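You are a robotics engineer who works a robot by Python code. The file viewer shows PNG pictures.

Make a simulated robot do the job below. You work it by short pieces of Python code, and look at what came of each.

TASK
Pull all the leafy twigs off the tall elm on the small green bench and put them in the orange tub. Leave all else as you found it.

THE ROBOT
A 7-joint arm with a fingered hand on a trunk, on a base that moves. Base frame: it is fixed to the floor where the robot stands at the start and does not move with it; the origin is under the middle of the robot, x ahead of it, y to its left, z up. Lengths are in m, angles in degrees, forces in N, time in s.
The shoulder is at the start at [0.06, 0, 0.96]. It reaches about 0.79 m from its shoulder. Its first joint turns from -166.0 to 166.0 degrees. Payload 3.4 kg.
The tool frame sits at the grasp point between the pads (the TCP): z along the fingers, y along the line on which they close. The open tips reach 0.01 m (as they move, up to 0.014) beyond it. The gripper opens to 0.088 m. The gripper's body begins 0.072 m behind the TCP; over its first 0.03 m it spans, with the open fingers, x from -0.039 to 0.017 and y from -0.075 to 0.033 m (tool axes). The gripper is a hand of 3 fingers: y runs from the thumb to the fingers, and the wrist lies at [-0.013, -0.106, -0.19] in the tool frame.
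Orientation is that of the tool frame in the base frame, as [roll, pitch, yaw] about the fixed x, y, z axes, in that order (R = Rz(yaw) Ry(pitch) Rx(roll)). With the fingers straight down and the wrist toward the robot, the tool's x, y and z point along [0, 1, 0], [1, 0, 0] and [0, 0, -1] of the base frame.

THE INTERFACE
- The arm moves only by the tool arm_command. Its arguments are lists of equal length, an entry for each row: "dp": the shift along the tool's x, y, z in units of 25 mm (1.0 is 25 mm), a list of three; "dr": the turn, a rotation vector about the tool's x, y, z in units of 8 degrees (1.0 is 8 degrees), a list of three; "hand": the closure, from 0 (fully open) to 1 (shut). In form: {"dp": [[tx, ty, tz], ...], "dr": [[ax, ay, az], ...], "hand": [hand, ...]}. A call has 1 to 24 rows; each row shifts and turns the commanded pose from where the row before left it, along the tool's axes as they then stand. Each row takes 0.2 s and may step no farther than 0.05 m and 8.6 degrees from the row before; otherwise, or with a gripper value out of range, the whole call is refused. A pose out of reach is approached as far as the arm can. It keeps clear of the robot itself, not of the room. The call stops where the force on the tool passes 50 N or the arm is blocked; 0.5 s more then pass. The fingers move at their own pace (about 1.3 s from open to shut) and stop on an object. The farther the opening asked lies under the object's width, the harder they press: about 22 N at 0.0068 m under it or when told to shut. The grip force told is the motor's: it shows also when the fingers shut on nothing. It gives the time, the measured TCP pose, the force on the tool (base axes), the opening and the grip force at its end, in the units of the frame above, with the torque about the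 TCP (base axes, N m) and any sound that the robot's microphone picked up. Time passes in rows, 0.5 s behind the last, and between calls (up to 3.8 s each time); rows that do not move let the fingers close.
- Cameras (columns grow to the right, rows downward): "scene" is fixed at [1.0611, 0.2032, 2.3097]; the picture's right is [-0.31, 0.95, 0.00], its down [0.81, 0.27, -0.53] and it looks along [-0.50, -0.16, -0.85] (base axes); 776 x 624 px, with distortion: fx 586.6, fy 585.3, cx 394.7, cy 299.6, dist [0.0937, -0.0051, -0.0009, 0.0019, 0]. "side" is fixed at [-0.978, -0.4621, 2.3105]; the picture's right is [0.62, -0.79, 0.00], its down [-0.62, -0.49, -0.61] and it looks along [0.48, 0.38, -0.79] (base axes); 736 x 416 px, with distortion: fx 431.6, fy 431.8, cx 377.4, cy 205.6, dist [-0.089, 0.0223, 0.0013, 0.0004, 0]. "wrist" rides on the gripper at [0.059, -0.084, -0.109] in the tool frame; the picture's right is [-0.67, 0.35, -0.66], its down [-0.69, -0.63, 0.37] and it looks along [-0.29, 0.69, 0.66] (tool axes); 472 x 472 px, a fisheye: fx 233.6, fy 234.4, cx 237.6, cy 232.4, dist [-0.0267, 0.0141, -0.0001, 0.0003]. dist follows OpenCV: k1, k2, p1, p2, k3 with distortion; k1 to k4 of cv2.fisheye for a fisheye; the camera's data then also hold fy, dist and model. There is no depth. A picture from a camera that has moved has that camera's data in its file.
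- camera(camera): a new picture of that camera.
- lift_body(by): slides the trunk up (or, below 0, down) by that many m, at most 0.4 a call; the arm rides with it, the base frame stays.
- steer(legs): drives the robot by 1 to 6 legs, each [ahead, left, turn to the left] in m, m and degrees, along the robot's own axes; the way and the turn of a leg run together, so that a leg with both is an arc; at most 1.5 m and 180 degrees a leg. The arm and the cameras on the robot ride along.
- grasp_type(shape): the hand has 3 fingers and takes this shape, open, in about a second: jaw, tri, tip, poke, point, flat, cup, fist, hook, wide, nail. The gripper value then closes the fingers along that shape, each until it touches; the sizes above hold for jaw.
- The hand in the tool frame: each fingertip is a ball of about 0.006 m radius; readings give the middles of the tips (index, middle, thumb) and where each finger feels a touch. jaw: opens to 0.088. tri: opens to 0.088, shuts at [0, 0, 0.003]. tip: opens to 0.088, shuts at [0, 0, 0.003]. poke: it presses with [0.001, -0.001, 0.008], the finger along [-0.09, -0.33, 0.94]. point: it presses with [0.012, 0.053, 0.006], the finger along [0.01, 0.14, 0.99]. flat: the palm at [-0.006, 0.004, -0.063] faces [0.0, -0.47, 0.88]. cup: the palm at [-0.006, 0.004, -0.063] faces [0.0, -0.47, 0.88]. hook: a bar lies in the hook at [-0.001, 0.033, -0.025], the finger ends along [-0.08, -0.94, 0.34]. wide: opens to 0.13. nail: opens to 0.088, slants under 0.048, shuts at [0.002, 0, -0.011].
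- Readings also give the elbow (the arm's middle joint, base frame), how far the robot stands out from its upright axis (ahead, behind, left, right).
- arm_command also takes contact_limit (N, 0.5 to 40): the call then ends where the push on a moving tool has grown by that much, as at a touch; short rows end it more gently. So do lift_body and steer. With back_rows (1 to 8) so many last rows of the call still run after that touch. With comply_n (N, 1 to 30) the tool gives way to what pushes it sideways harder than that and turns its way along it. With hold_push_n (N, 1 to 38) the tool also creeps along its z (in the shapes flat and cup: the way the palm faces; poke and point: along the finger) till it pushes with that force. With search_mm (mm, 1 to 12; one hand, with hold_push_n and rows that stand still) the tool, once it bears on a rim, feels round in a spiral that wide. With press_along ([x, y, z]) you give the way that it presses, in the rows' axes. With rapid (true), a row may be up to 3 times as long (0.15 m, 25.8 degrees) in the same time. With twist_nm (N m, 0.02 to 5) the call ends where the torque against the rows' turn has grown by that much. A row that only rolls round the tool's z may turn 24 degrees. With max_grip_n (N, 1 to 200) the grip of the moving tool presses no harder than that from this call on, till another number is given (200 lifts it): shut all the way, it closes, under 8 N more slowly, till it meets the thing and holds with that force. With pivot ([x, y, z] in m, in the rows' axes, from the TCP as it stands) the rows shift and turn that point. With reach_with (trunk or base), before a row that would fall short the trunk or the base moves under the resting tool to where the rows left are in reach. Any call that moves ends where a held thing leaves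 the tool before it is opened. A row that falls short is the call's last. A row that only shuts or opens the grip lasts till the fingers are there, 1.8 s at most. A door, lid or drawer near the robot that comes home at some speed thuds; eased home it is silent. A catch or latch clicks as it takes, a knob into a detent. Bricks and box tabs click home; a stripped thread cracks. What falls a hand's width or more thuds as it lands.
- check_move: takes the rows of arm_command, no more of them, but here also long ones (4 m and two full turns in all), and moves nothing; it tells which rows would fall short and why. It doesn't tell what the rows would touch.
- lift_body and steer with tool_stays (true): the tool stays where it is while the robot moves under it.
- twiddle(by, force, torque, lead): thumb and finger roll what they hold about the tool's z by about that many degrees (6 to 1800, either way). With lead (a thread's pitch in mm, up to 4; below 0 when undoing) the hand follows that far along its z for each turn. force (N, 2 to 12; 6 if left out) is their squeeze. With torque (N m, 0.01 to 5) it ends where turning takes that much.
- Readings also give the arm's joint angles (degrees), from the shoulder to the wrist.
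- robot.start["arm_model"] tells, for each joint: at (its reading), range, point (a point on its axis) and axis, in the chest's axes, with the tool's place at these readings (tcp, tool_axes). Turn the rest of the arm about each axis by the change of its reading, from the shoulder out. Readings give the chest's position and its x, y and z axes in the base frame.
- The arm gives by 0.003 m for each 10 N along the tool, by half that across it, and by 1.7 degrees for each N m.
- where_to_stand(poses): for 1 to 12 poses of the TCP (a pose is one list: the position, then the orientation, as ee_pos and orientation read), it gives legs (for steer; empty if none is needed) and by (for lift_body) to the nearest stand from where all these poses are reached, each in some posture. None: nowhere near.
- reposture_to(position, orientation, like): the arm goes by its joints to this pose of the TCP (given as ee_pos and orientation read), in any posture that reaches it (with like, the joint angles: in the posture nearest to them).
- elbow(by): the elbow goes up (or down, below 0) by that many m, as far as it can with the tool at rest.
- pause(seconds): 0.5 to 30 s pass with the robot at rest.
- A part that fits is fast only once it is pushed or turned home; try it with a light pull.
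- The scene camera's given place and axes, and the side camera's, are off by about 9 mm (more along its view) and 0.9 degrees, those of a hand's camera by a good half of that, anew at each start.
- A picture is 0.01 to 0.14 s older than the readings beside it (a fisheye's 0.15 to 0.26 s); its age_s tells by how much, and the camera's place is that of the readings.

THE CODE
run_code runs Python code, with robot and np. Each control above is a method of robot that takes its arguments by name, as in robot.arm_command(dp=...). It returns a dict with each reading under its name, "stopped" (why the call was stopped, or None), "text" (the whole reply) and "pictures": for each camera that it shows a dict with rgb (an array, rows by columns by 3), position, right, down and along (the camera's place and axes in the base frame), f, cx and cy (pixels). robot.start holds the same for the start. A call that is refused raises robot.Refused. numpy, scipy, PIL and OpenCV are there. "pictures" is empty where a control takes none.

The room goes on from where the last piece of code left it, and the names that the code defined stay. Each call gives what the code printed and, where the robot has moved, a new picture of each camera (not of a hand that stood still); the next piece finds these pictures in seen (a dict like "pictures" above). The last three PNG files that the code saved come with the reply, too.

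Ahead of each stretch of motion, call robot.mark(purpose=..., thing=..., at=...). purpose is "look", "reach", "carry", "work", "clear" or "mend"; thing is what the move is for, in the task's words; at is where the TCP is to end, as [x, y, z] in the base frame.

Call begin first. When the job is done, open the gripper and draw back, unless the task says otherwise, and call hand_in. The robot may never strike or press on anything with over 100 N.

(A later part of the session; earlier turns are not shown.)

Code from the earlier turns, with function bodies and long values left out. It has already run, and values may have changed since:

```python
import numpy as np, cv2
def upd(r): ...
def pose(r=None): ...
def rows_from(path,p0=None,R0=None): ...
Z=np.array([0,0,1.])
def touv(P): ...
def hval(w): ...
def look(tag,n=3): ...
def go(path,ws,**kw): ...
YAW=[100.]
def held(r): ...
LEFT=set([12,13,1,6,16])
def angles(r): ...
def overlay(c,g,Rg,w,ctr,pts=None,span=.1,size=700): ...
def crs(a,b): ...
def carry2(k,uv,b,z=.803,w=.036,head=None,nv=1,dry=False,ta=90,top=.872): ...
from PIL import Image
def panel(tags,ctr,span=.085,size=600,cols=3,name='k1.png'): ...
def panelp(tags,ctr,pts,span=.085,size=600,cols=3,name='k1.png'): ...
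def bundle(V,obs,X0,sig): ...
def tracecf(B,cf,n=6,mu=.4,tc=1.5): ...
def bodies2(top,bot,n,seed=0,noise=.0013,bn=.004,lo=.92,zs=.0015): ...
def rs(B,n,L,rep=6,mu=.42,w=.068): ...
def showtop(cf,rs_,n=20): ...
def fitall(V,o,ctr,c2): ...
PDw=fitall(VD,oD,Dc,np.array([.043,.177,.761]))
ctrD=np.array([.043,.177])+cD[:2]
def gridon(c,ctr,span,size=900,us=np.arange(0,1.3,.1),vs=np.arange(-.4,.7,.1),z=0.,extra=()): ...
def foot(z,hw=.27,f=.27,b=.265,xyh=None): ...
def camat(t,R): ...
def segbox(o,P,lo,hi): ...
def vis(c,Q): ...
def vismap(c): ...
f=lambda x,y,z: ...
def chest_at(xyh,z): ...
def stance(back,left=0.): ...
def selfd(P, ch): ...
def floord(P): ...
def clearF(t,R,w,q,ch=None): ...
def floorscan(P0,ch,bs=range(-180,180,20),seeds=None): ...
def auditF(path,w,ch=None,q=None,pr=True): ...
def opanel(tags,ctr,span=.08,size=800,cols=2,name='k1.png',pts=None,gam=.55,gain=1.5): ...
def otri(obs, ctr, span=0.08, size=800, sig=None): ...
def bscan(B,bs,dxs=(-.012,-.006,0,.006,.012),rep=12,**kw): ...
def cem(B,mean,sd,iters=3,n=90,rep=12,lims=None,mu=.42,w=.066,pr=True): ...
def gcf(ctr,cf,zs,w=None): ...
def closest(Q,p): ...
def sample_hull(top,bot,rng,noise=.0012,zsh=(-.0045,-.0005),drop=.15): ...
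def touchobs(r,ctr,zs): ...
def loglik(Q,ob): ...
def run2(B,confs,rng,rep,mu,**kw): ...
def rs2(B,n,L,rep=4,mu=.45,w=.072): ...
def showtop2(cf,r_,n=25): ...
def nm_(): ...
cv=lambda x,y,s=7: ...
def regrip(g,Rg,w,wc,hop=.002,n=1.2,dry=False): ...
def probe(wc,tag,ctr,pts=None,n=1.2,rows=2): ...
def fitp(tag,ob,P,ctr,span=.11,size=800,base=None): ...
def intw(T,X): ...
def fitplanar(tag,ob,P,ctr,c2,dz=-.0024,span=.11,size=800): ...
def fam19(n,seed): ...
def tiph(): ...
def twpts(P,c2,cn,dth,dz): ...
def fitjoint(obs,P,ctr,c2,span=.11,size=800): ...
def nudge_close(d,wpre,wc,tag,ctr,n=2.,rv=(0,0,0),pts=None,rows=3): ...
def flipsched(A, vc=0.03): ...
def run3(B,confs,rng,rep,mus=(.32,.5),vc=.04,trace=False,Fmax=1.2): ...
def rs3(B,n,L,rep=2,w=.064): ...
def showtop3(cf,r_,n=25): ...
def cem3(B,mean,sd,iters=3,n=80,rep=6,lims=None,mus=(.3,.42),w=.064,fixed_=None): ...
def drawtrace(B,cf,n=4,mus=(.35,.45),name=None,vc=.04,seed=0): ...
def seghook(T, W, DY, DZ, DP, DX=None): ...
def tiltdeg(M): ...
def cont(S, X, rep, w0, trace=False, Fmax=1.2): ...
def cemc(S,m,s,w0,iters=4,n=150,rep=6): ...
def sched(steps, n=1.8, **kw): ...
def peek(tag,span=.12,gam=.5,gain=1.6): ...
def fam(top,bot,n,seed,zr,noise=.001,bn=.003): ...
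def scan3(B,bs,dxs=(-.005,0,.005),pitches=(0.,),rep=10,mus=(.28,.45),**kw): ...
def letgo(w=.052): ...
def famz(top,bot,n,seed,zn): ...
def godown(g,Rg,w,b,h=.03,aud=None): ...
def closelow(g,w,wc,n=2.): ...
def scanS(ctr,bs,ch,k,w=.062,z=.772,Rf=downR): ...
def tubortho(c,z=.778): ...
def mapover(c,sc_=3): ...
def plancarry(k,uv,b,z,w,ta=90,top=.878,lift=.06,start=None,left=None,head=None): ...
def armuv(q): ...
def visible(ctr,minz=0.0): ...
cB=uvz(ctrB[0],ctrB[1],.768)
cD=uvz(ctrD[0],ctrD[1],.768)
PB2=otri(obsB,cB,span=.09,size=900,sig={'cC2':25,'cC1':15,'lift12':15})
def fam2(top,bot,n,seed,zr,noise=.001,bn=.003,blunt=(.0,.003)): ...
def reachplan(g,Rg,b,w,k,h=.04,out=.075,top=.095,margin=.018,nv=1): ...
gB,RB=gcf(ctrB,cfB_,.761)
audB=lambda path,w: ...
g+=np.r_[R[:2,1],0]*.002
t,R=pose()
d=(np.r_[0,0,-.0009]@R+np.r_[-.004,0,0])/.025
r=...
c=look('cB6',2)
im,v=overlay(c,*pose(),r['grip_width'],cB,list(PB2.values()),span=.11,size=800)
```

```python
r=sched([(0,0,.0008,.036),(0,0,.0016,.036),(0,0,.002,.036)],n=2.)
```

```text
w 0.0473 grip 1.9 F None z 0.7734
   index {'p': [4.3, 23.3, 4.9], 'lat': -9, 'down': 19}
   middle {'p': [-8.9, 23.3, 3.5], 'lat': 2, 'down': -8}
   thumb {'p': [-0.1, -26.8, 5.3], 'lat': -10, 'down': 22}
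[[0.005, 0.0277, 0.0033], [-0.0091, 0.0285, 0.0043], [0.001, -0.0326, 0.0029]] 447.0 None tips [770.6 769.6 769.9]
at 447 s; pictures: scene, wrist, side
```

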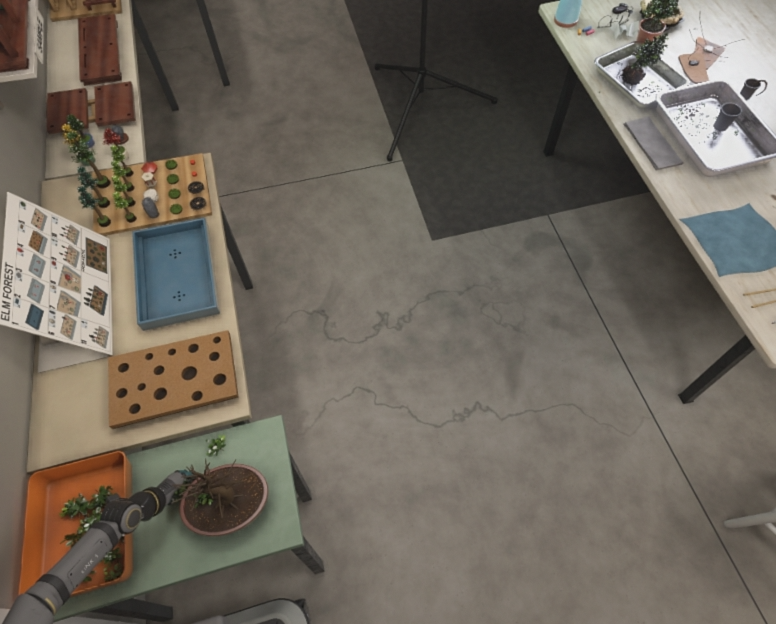

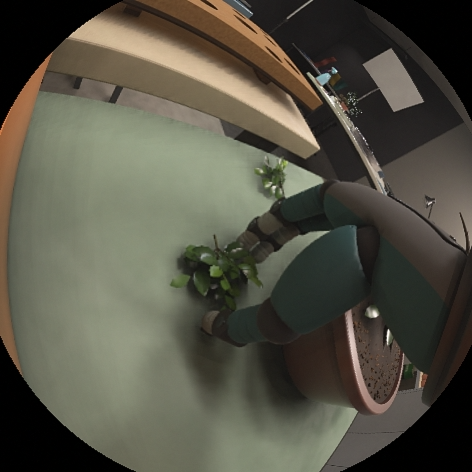

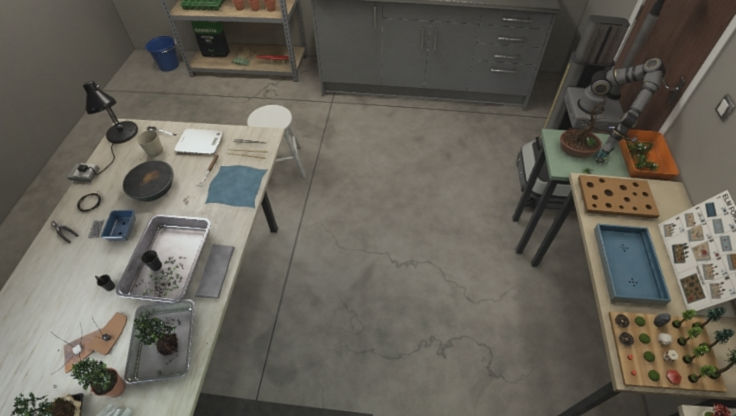

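```python
r=sched([(0,0,.003,.036),(0,0,.007,.036),(0,0,.012,.036)],n=2.)
c=look('cB7',2)
im,v=overlay(c,*pose(),r['grip_width'],cB+Z*.01,list(PB2.values()),span=.11,size=800); Image.fromarray(im).save(nm_())
```

```text
w 0.0469 grip 1.8 F None z 0.7847
   index {'p': [5.6, 23.1, 3.5], 'lat': 7, 'down': 2}
   middle {'p': [-9.2, 24.4, 4.0], 'lat': 11, 'down': 3}
   thumb {'p': [0.0, -27.0, 4.3], 'lat': -6, 'down': 12}
[[0.005, 0.0277, 0.0033], [-0.0101, 0.0288, 0.0037], [0.0005, -0.0316, 0.0033]] 448.0 None tips [781.8 781.5 780.9]
at 448 s; pictures: scene, wrist, side, p153.png
```

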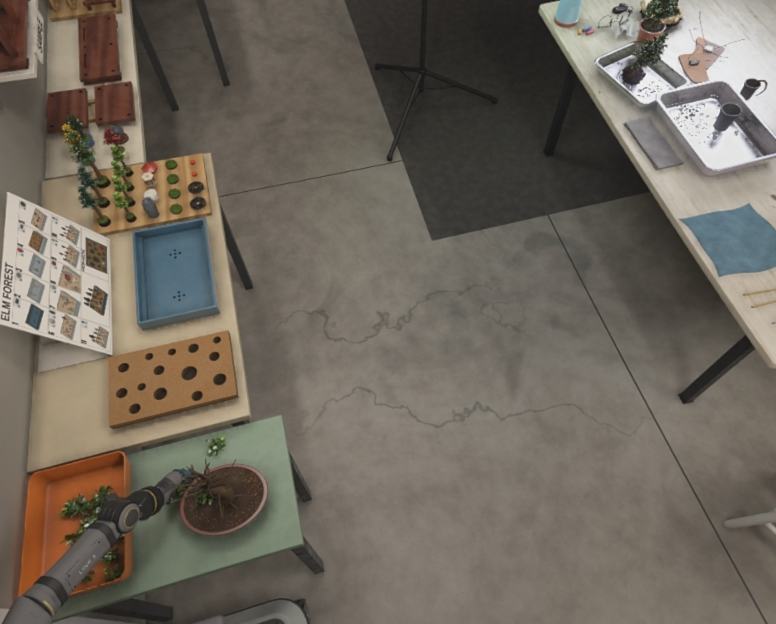

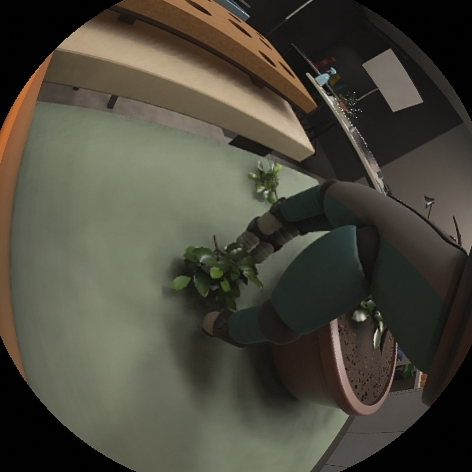

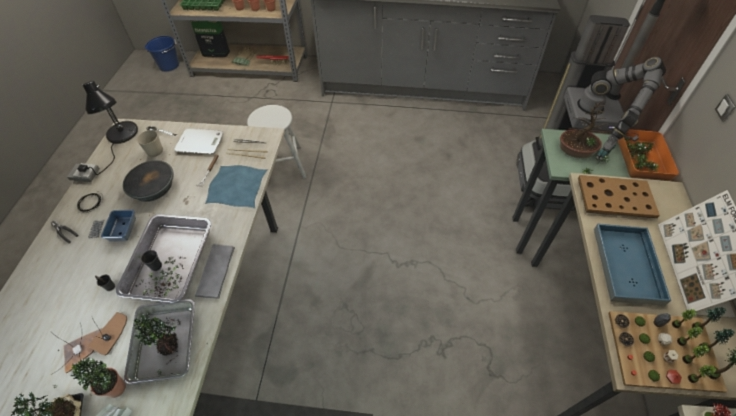

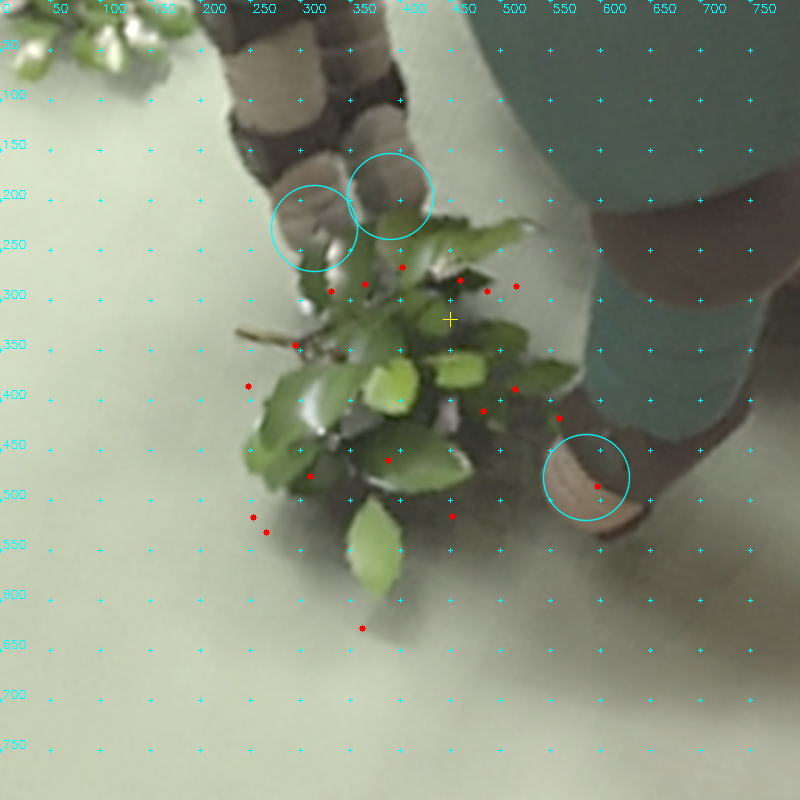

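```python
best=None
for uv,b,ta in [((.09,.505),0,84),((.09,.495),5,84),((.1,.48),8,84)]:
    p_,we,o=plancarry(13,uv,b,.803,.047,ta,top=.878,lift=.06,left=[6,16]); print(o[0].min(0))
    if o[0][:,2].min()>.008 and o[0][:,0].min()>.008: best=(p_,we); break
if best:
    dp,dr=rows_from(p_); cm=robot.check_move(dp=dp,dr=dr,hand=[hval(.036)]*len(dp)); print(cm['text'][:40])
    if 'every row' in cm['text']:
        robot.mark(purpose='mend',thing='fallen leafy twig',at=p_[-1][0].tolist())
        r=go(p_,.034,max_grip_n=2.); angles(r); print(touv(pose()[0]))
        if not r['stopped']: YAW[0]=we[3]
        if held(r): letgo(.064)
```

```text
rows 15 clear wood/leaf/room [0.012 0.036 0.006] at [1 2 0] ikerr 0.0002 jump 7 margin 25 [-71.  39. -58. 100.  36.  32.   2.]
 end open [0.1   0.1   0.009] cost 0.481
[0.0123 0.0364 0.0061]
rows 14 clear wood/leaf/room [0.012 0.037 0.006] at [1 2 0] ikerr 0.0002 jump 5 margin 25 [-74.  42. -62. 100.  38.  33.   5.]
 end open [0.1   0.1   0.008] cost 0.425
[0.0123 0.0368 0.0061]
rows 14 clear wood/leaf/room [0.012 0.036 0.006] at [1 2 0] ikerr 0.0002 jump 5 margin 25 [-77.  41. -65. 104.  37.  32.   7.]
 end open [0.1   0.1   0.018] cost 0.412
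[0.0123 0.0361 0.0061]
at 448 s; pictures: none, as the robot has not moved
```

```python
p_,we,o=plancarry(13,(.092,.50),2,.803,.047,84,top=.878,lift=.06,left=[6,16]); print(o[0].T.round(3))
if o[0][2:,2].min()>.008 and o[0][:,0].min()>.008:
    dp,dr=rows_from(p_); cm=robot.check_move(dp=dp,dr=dr,hand=[hval(.036)]*len(dp)); print(cm['text'][:40])
    if 'every row' in cm['text']:
        robot.mark(purpose='mend',thing='fallen leafy twig',at=p_[-1][0].tolist())
        r=go(p_,.034,max_grip_n=2.); angles(r); print(touv(pose()[0]))
        if not r['stopped']: YAW[0]=we[3]
        if held(r): letgo(.064)
```

```text
rows 15 clear wood/leaf/room [0.012 0.036 0.006] at [1 2 0] ikerr 0.0002 jump 5 margin 25 [-73.  40. -60. 100.  37.  32.   3.]
 end open [0.1   0.1   0.011] cost 0.437
[[0.014 0.012 0.013 0.032 0.059 0.081 0.1   0.1   0.1   0.1   0.1   0.1   0.1   0.1   0.1  ]
 [0.04  0.041 0.036 0.052 0.079 0.1   0.1   0.1   0.1   0.1   0.1   0.1   0.1   0.1   0.1  ]
 [0.006 0.006 0.008 0.024 0.048 0.029 0.019 0.018 0.021 0.038 0.032 0.015 0.011 0.011 0.011]]
at 448 s; pictures: none, as the robot has not moved
```

```python
dp,dr=rows_from(p_); cm=robot.check_move(dp=dp,dr=dr,hand=[hval(.036)]*len(dp)); print(cm['text'][:40])
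if 'every row' in cm['text']:
    robot.mark(purpose='mend',thing='fallen leafy twig',at=p_[-1][0].tolist())
    r=go(p_,.034,max_grip_n=2.); angles(r); print(touv(pose()[0]))
    if not r['stopped']: YAW[0]=we[3]
    if held(r): letgo(.064)
```

```text
every row is in reach
fingertips at the 
go: t 451.5 None err mm [ 0.4  0.2 -1.5] deg 0.4 w 0.0469 grip 2.6 q [-73.  40. -60. 100.  38.  32.   2.] [] {'touch': [[0.005, 0.023, 0.0039], [-0.009, 0.0227, 0.0029], [0.0, -0.0268, 0.0045]]}
w 0.0469 grip 2.6 F None z 0.8015
   index {'p': [5.0, 23.0, 3.9], 'lat': 0, 'down': 7}
   middle {'p': [-9.0, 22.7, 2.9], 'lat': 2, 'down': -14}
   thumb {'p': [0.0, -26.8, 4.5], 'lat': -9, 'down': 12}
[0.0924 0.5    0.8015]
released 452.9 0.0653 None None
at 453 s; pictures: scene, wrist, side
```

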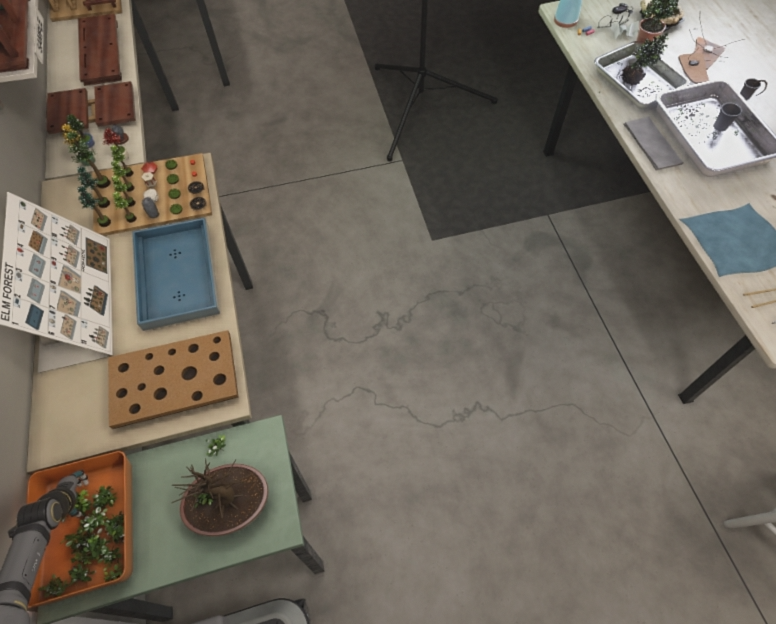

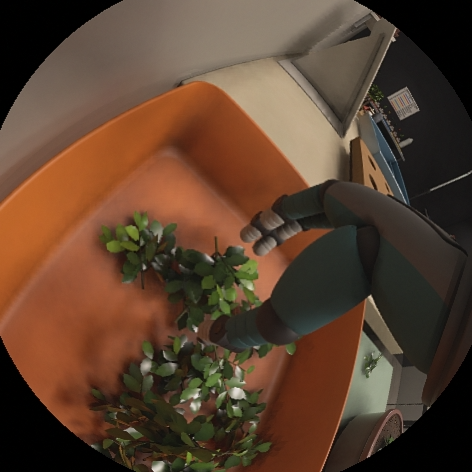

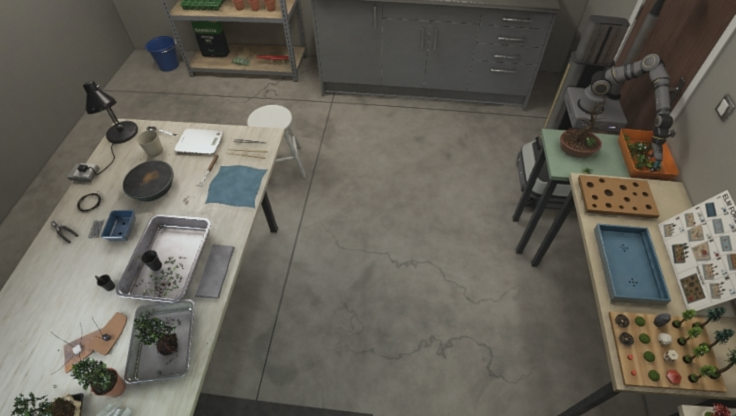

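```python
LEFT.discard(13)
print([(a,float(b_),c_) for a,b_,c_ in visible(cD)[-24:]])
print({k:((touv(p)-[ctrD[0],ctrD[1],.761])*1000).round(1).tolist() for k,p in PDw.items()})
opanel(['ab12f','low12','cC1','cC2'],cD,span=.09,size=900,cols=2,name=nm_(),gam=.7,gain=1.2,pts=PDw)
opanel(['cB3','cB7','pre12v','slip12c'],cD,span=.09,size=900,cols=2,name=nm_(),gam=.7,gain=1.2,pts=PDw)
```

```text
[('hold12', 0.31, [0.16, 0.24, 0.11]), ('ab12c', 0.31, [0.16, 0.23, 0.13]), ('ab12d', 0.33, [0.21, 0.22, 0.13]), ('at12n', 0.32, [0.21, 0.21, 0.1]), ('lift12', 0.34, [0.21, 0.21, 0.16]), ('ab12e', 0.25, [0.04, 0.2, 0.15]), ('low12', 0.23, [0.04, 0.2, 0.1]), ('ab12f', 0.25, [0.04, 0.2, 0.15]), ('ab12f2', 0.25, [0.04, 0.2, 0.15]), ('ab12g', 0.34, [0.25, 0.19, 0.14]), ('slip12b', 0.34, [0.25, 0.2, 0.11]), ('pre12v', 0.29, [0.11, 0.21, 0.17]), ('slip12c', 0.29, [0.13, 0.22, 0.15]), ('pre12w', 0.35, [0.18, 0.27, 0.13]), ('cC1', 0.24, [-0.07, 0.18, 0.15]), ('cC2', 0.21, [-0.08, 0.16, 0.11]), ('cC3', 0.21, [-0.08, 0.17, 0.11]), ('cB1', 0.26, [0.1, 0.2, 0.14]), ('cB2', 0.26, [0.1, 0.2, 0.14]), ('cB3', 0.25, [0.1, 0.2, 0.11]), ('cB4', 0.24, [0.1, 0.19, 0.11]), ('cB5', 0.24, [0.1, 0.2, 0.1]), ('cB6', 0.24, [0.1, 0.19, 0.1]), ('cB7', 0.25, [0.1, 0.19, 0.12])]
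{'stalk': [16.7, -18.7, 0.7], 'hub': [9.5, -12.6, 5.0], 'uptip': [-19.7, -26.8, 17.0], 'up2': [-22.7, -14.4, 19.4], 'lowL': [-14.8, 19.8, 19.9], 'low1': [-4.9, 24.2, 3.5], 'low1b': [-9.6, 12.2, 8.0], 'lowmid': [9.3, 18.2, 3.2], 'white': [17.8, 25.5, 8.4], 'big': [27.0, 3.5, 6.3], 'big2': [22.7, 14.6, 4.9], 'up3': [-16.5, 5.1, 21.7], 'rear': [2.0, -25.3, -0.4], 'rear2': [-11.3, -24.4, 1.6]}
at 453 s; pictures: p154.png, p155.png
```

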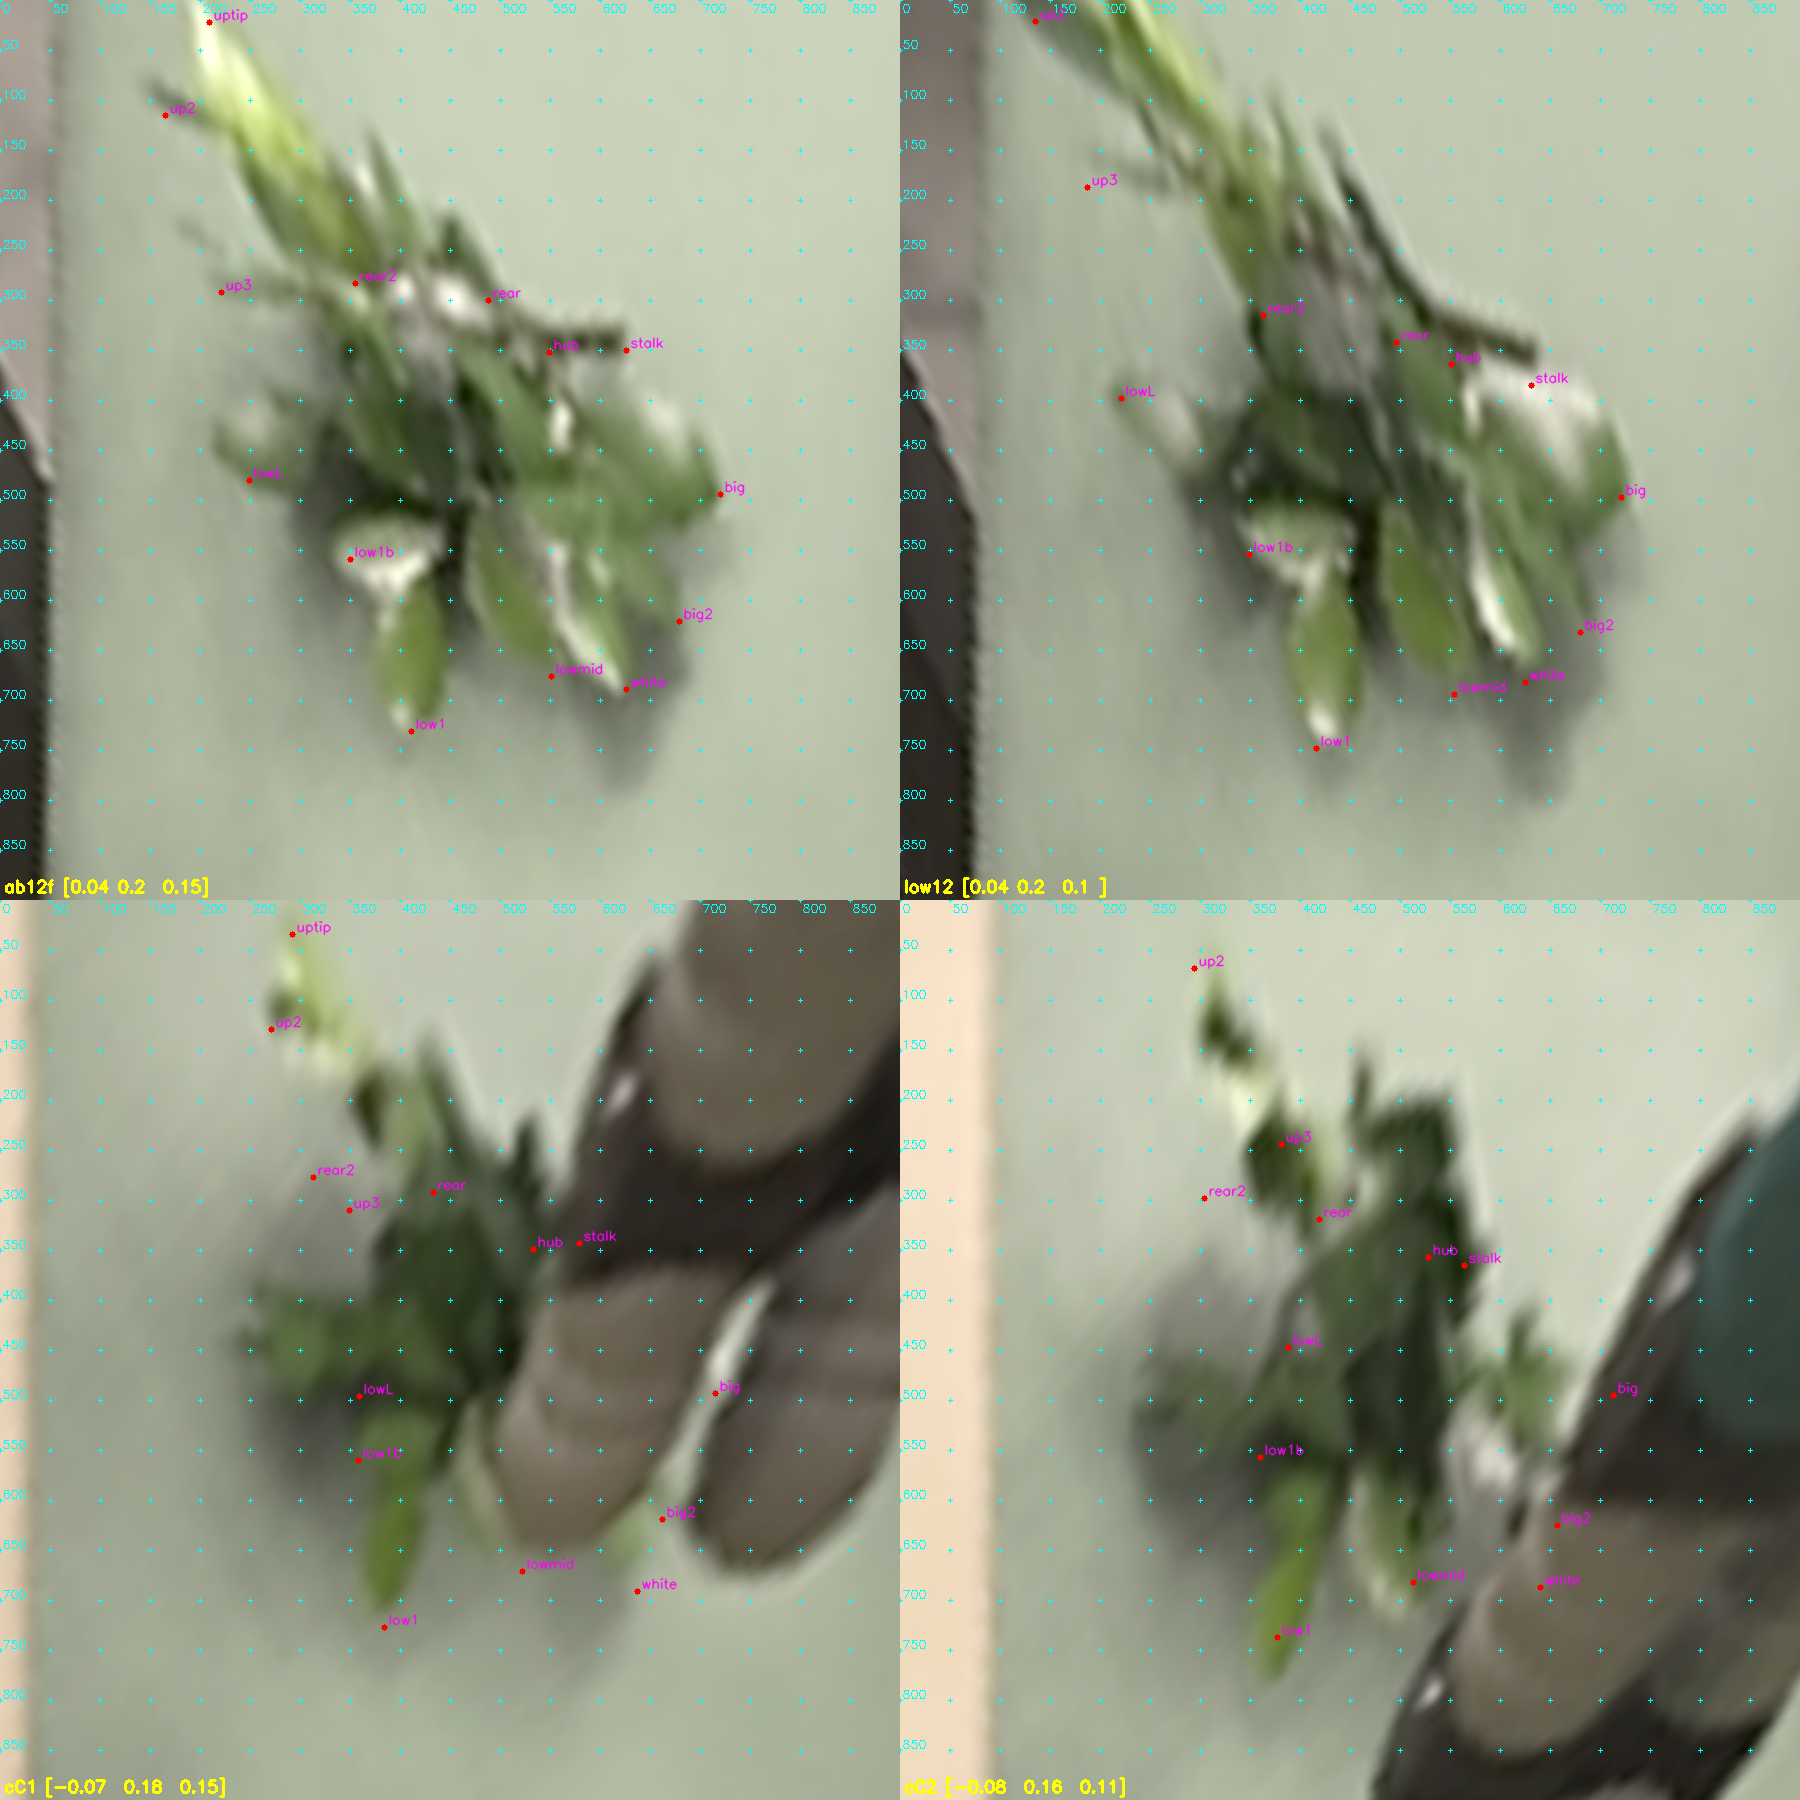

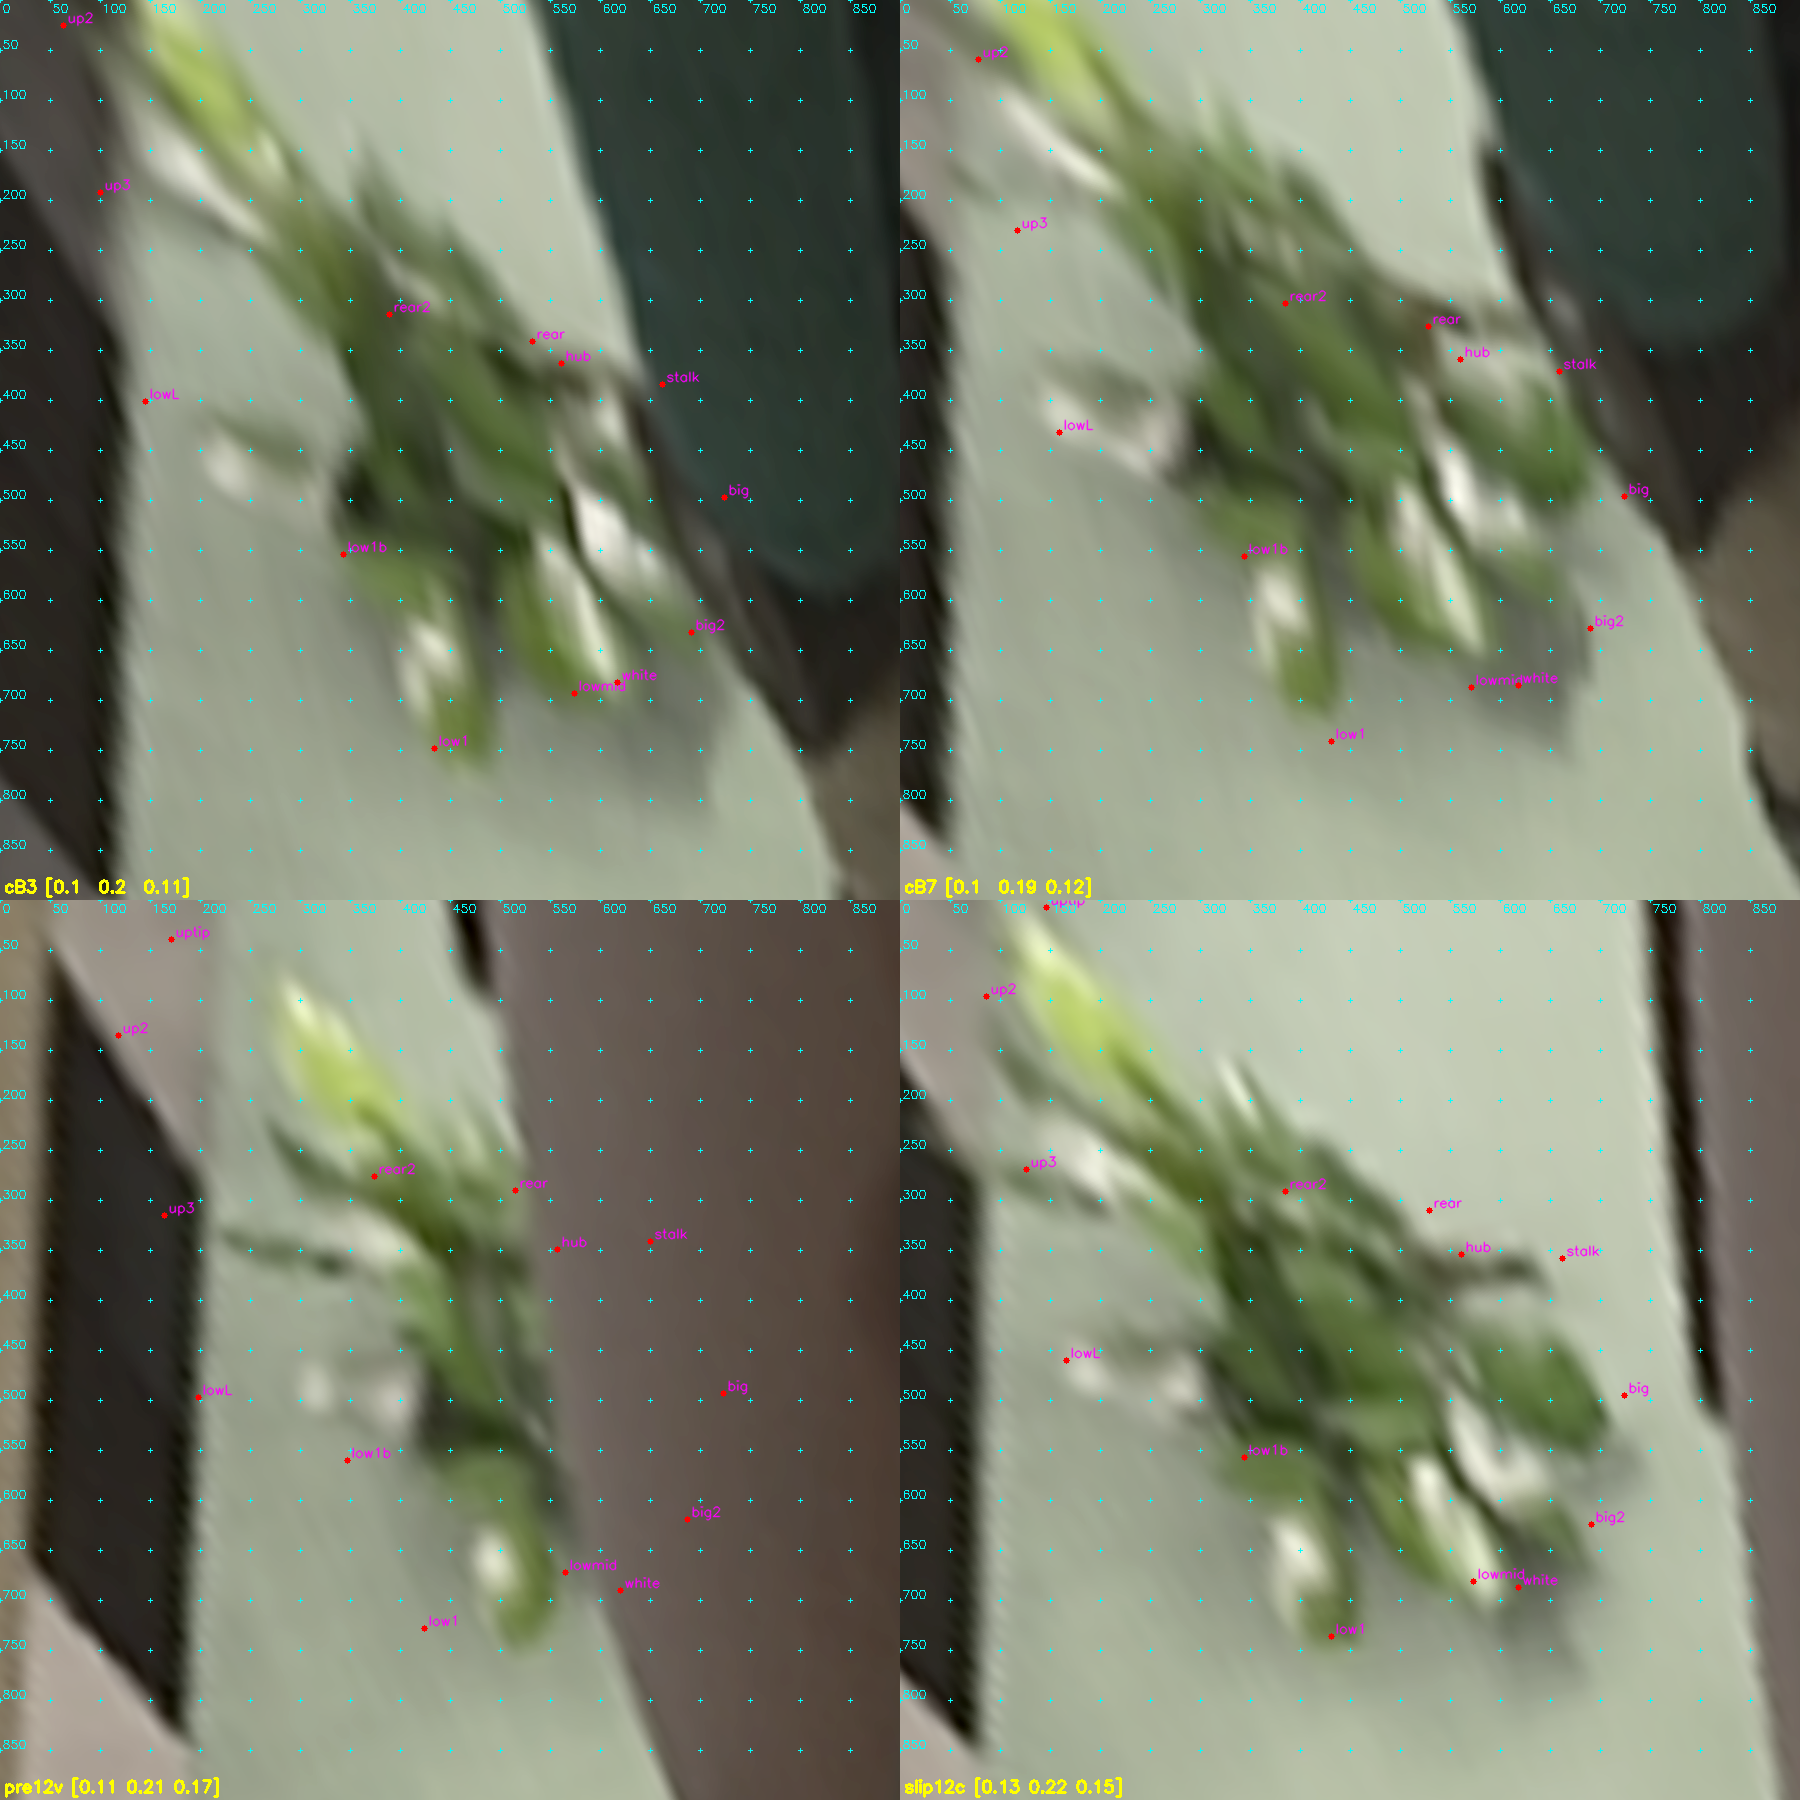

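```python
cfD_=dict(b=85,dx=0.,dy=0.,pitch=0.,tilt=0.,up=.0012,w=.07)
gD,RD=gcf(ctrD,cfD_,.761); print(touv(gD),LEFT)
path,ws,wg,o,ok=reachplan(gD,RD,85,.07,6,h=.05,top=.09)
```

```text
[0.042  0.177  0.7718] {6, 16}
rows 15 clear wood/leaf/room [0.052 0.1   0.012] at [13  0  0] ikerr 0.0001 jump 6 margin 47 [-39.  68. -80.  76.  35.  64.  59.]
[[0.093 0.5   0.819]
 [0.092 0.495 0.85 ]
 [0.087 0.467 0.868]
 [0.083 0.438 0.873]
 [0.078 0.409 0.873]
 [0.074 0.379 0.872]
 [0.069 0.35  0.871]
 [0.064 0.32  0.869]
 [0.06  0.291 0.868]
 [0.055 0.261 0.866]
 [0.05  0.231 0.864]
 [0.046 0.202 0.859]
 [0.042 0.18  0.846]
 [0.042 0.177 0.831]
 [0.042 0.177 0.822]]
[[0.1   0.1   0.1   0.1   0.1   0.1   0.1   0.099 0.089 0.08  0.068 0.059 0.053 0.052 0.053]
 [0.1   0.1   0.1   0.1   0.1   0.1   0.1   0.1   0.1   0.1   0.1   0.1   0.1   0.1   0.1  ]
 [0.012 0.016 0.027 0.027 0.018 0.026 0.034 0.044 0.044 0.046 0.053 0.055 0.046 0.036 0.031]]
every row is in reach
fingertips at the last pose, as now bent (base frame): [[0
at 453 s; pictures: scene, wrist, side
```

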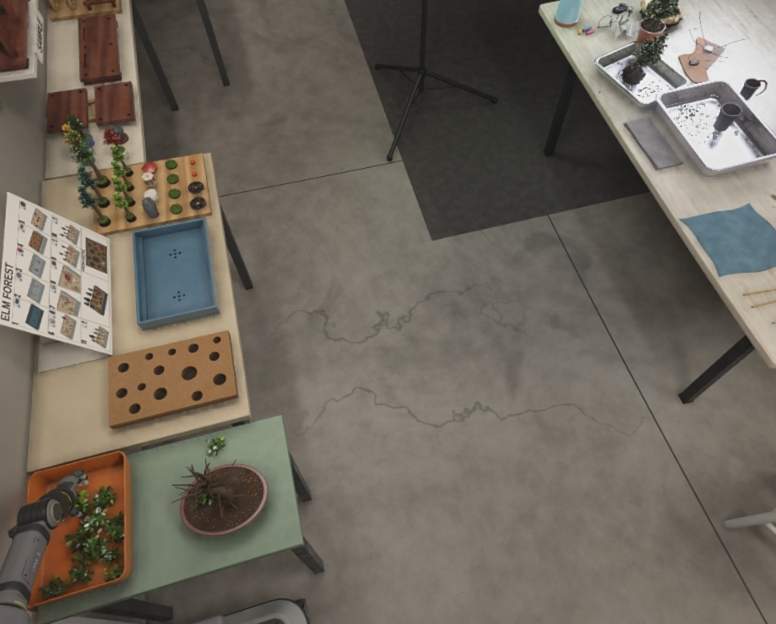

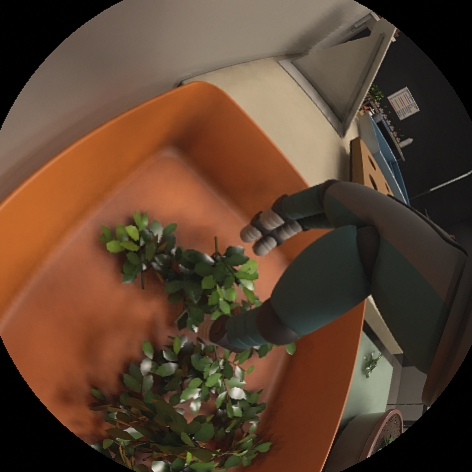

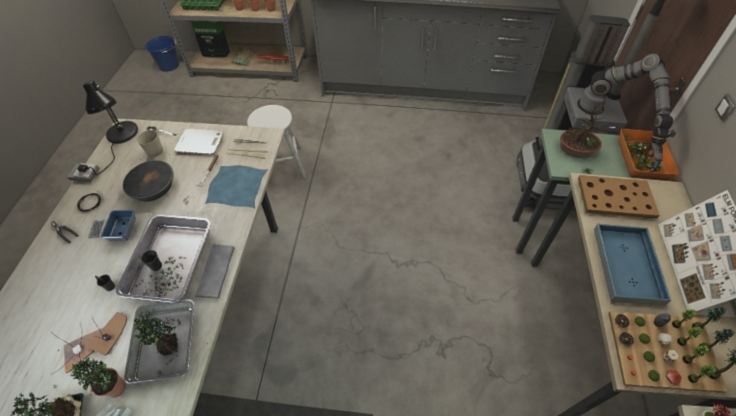

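```python
robot.mark(purpose='mend',thing='fallen leafy twig',at=gD.tolist())
r=go(path+[path[-1]],ws+[ws[-1]],max_grip_n=20); YAW[0]=wg[3]
c=look('cD1',3)
im,v=overlay(c,gD,RD,.07,cD,list(PDw.values()),span=.11,size=800); Image.fromarray(im).save(nm_())
opanel(['ab12f','cD1'],cD,span=.09,size=900,cols=2,name=nm_(),gam=.7,gain=1.25)
```

```text
go: t 456.4 None err mm [ 0.2 -0.5  1.8] deg 0.3 w 0.0712 grip 0.1 q [-39.  68. -80.  76.  35.  64.  58.] [] {}
at 456 s; pictures: scene, wrist, side, p156.png, p157.png
```

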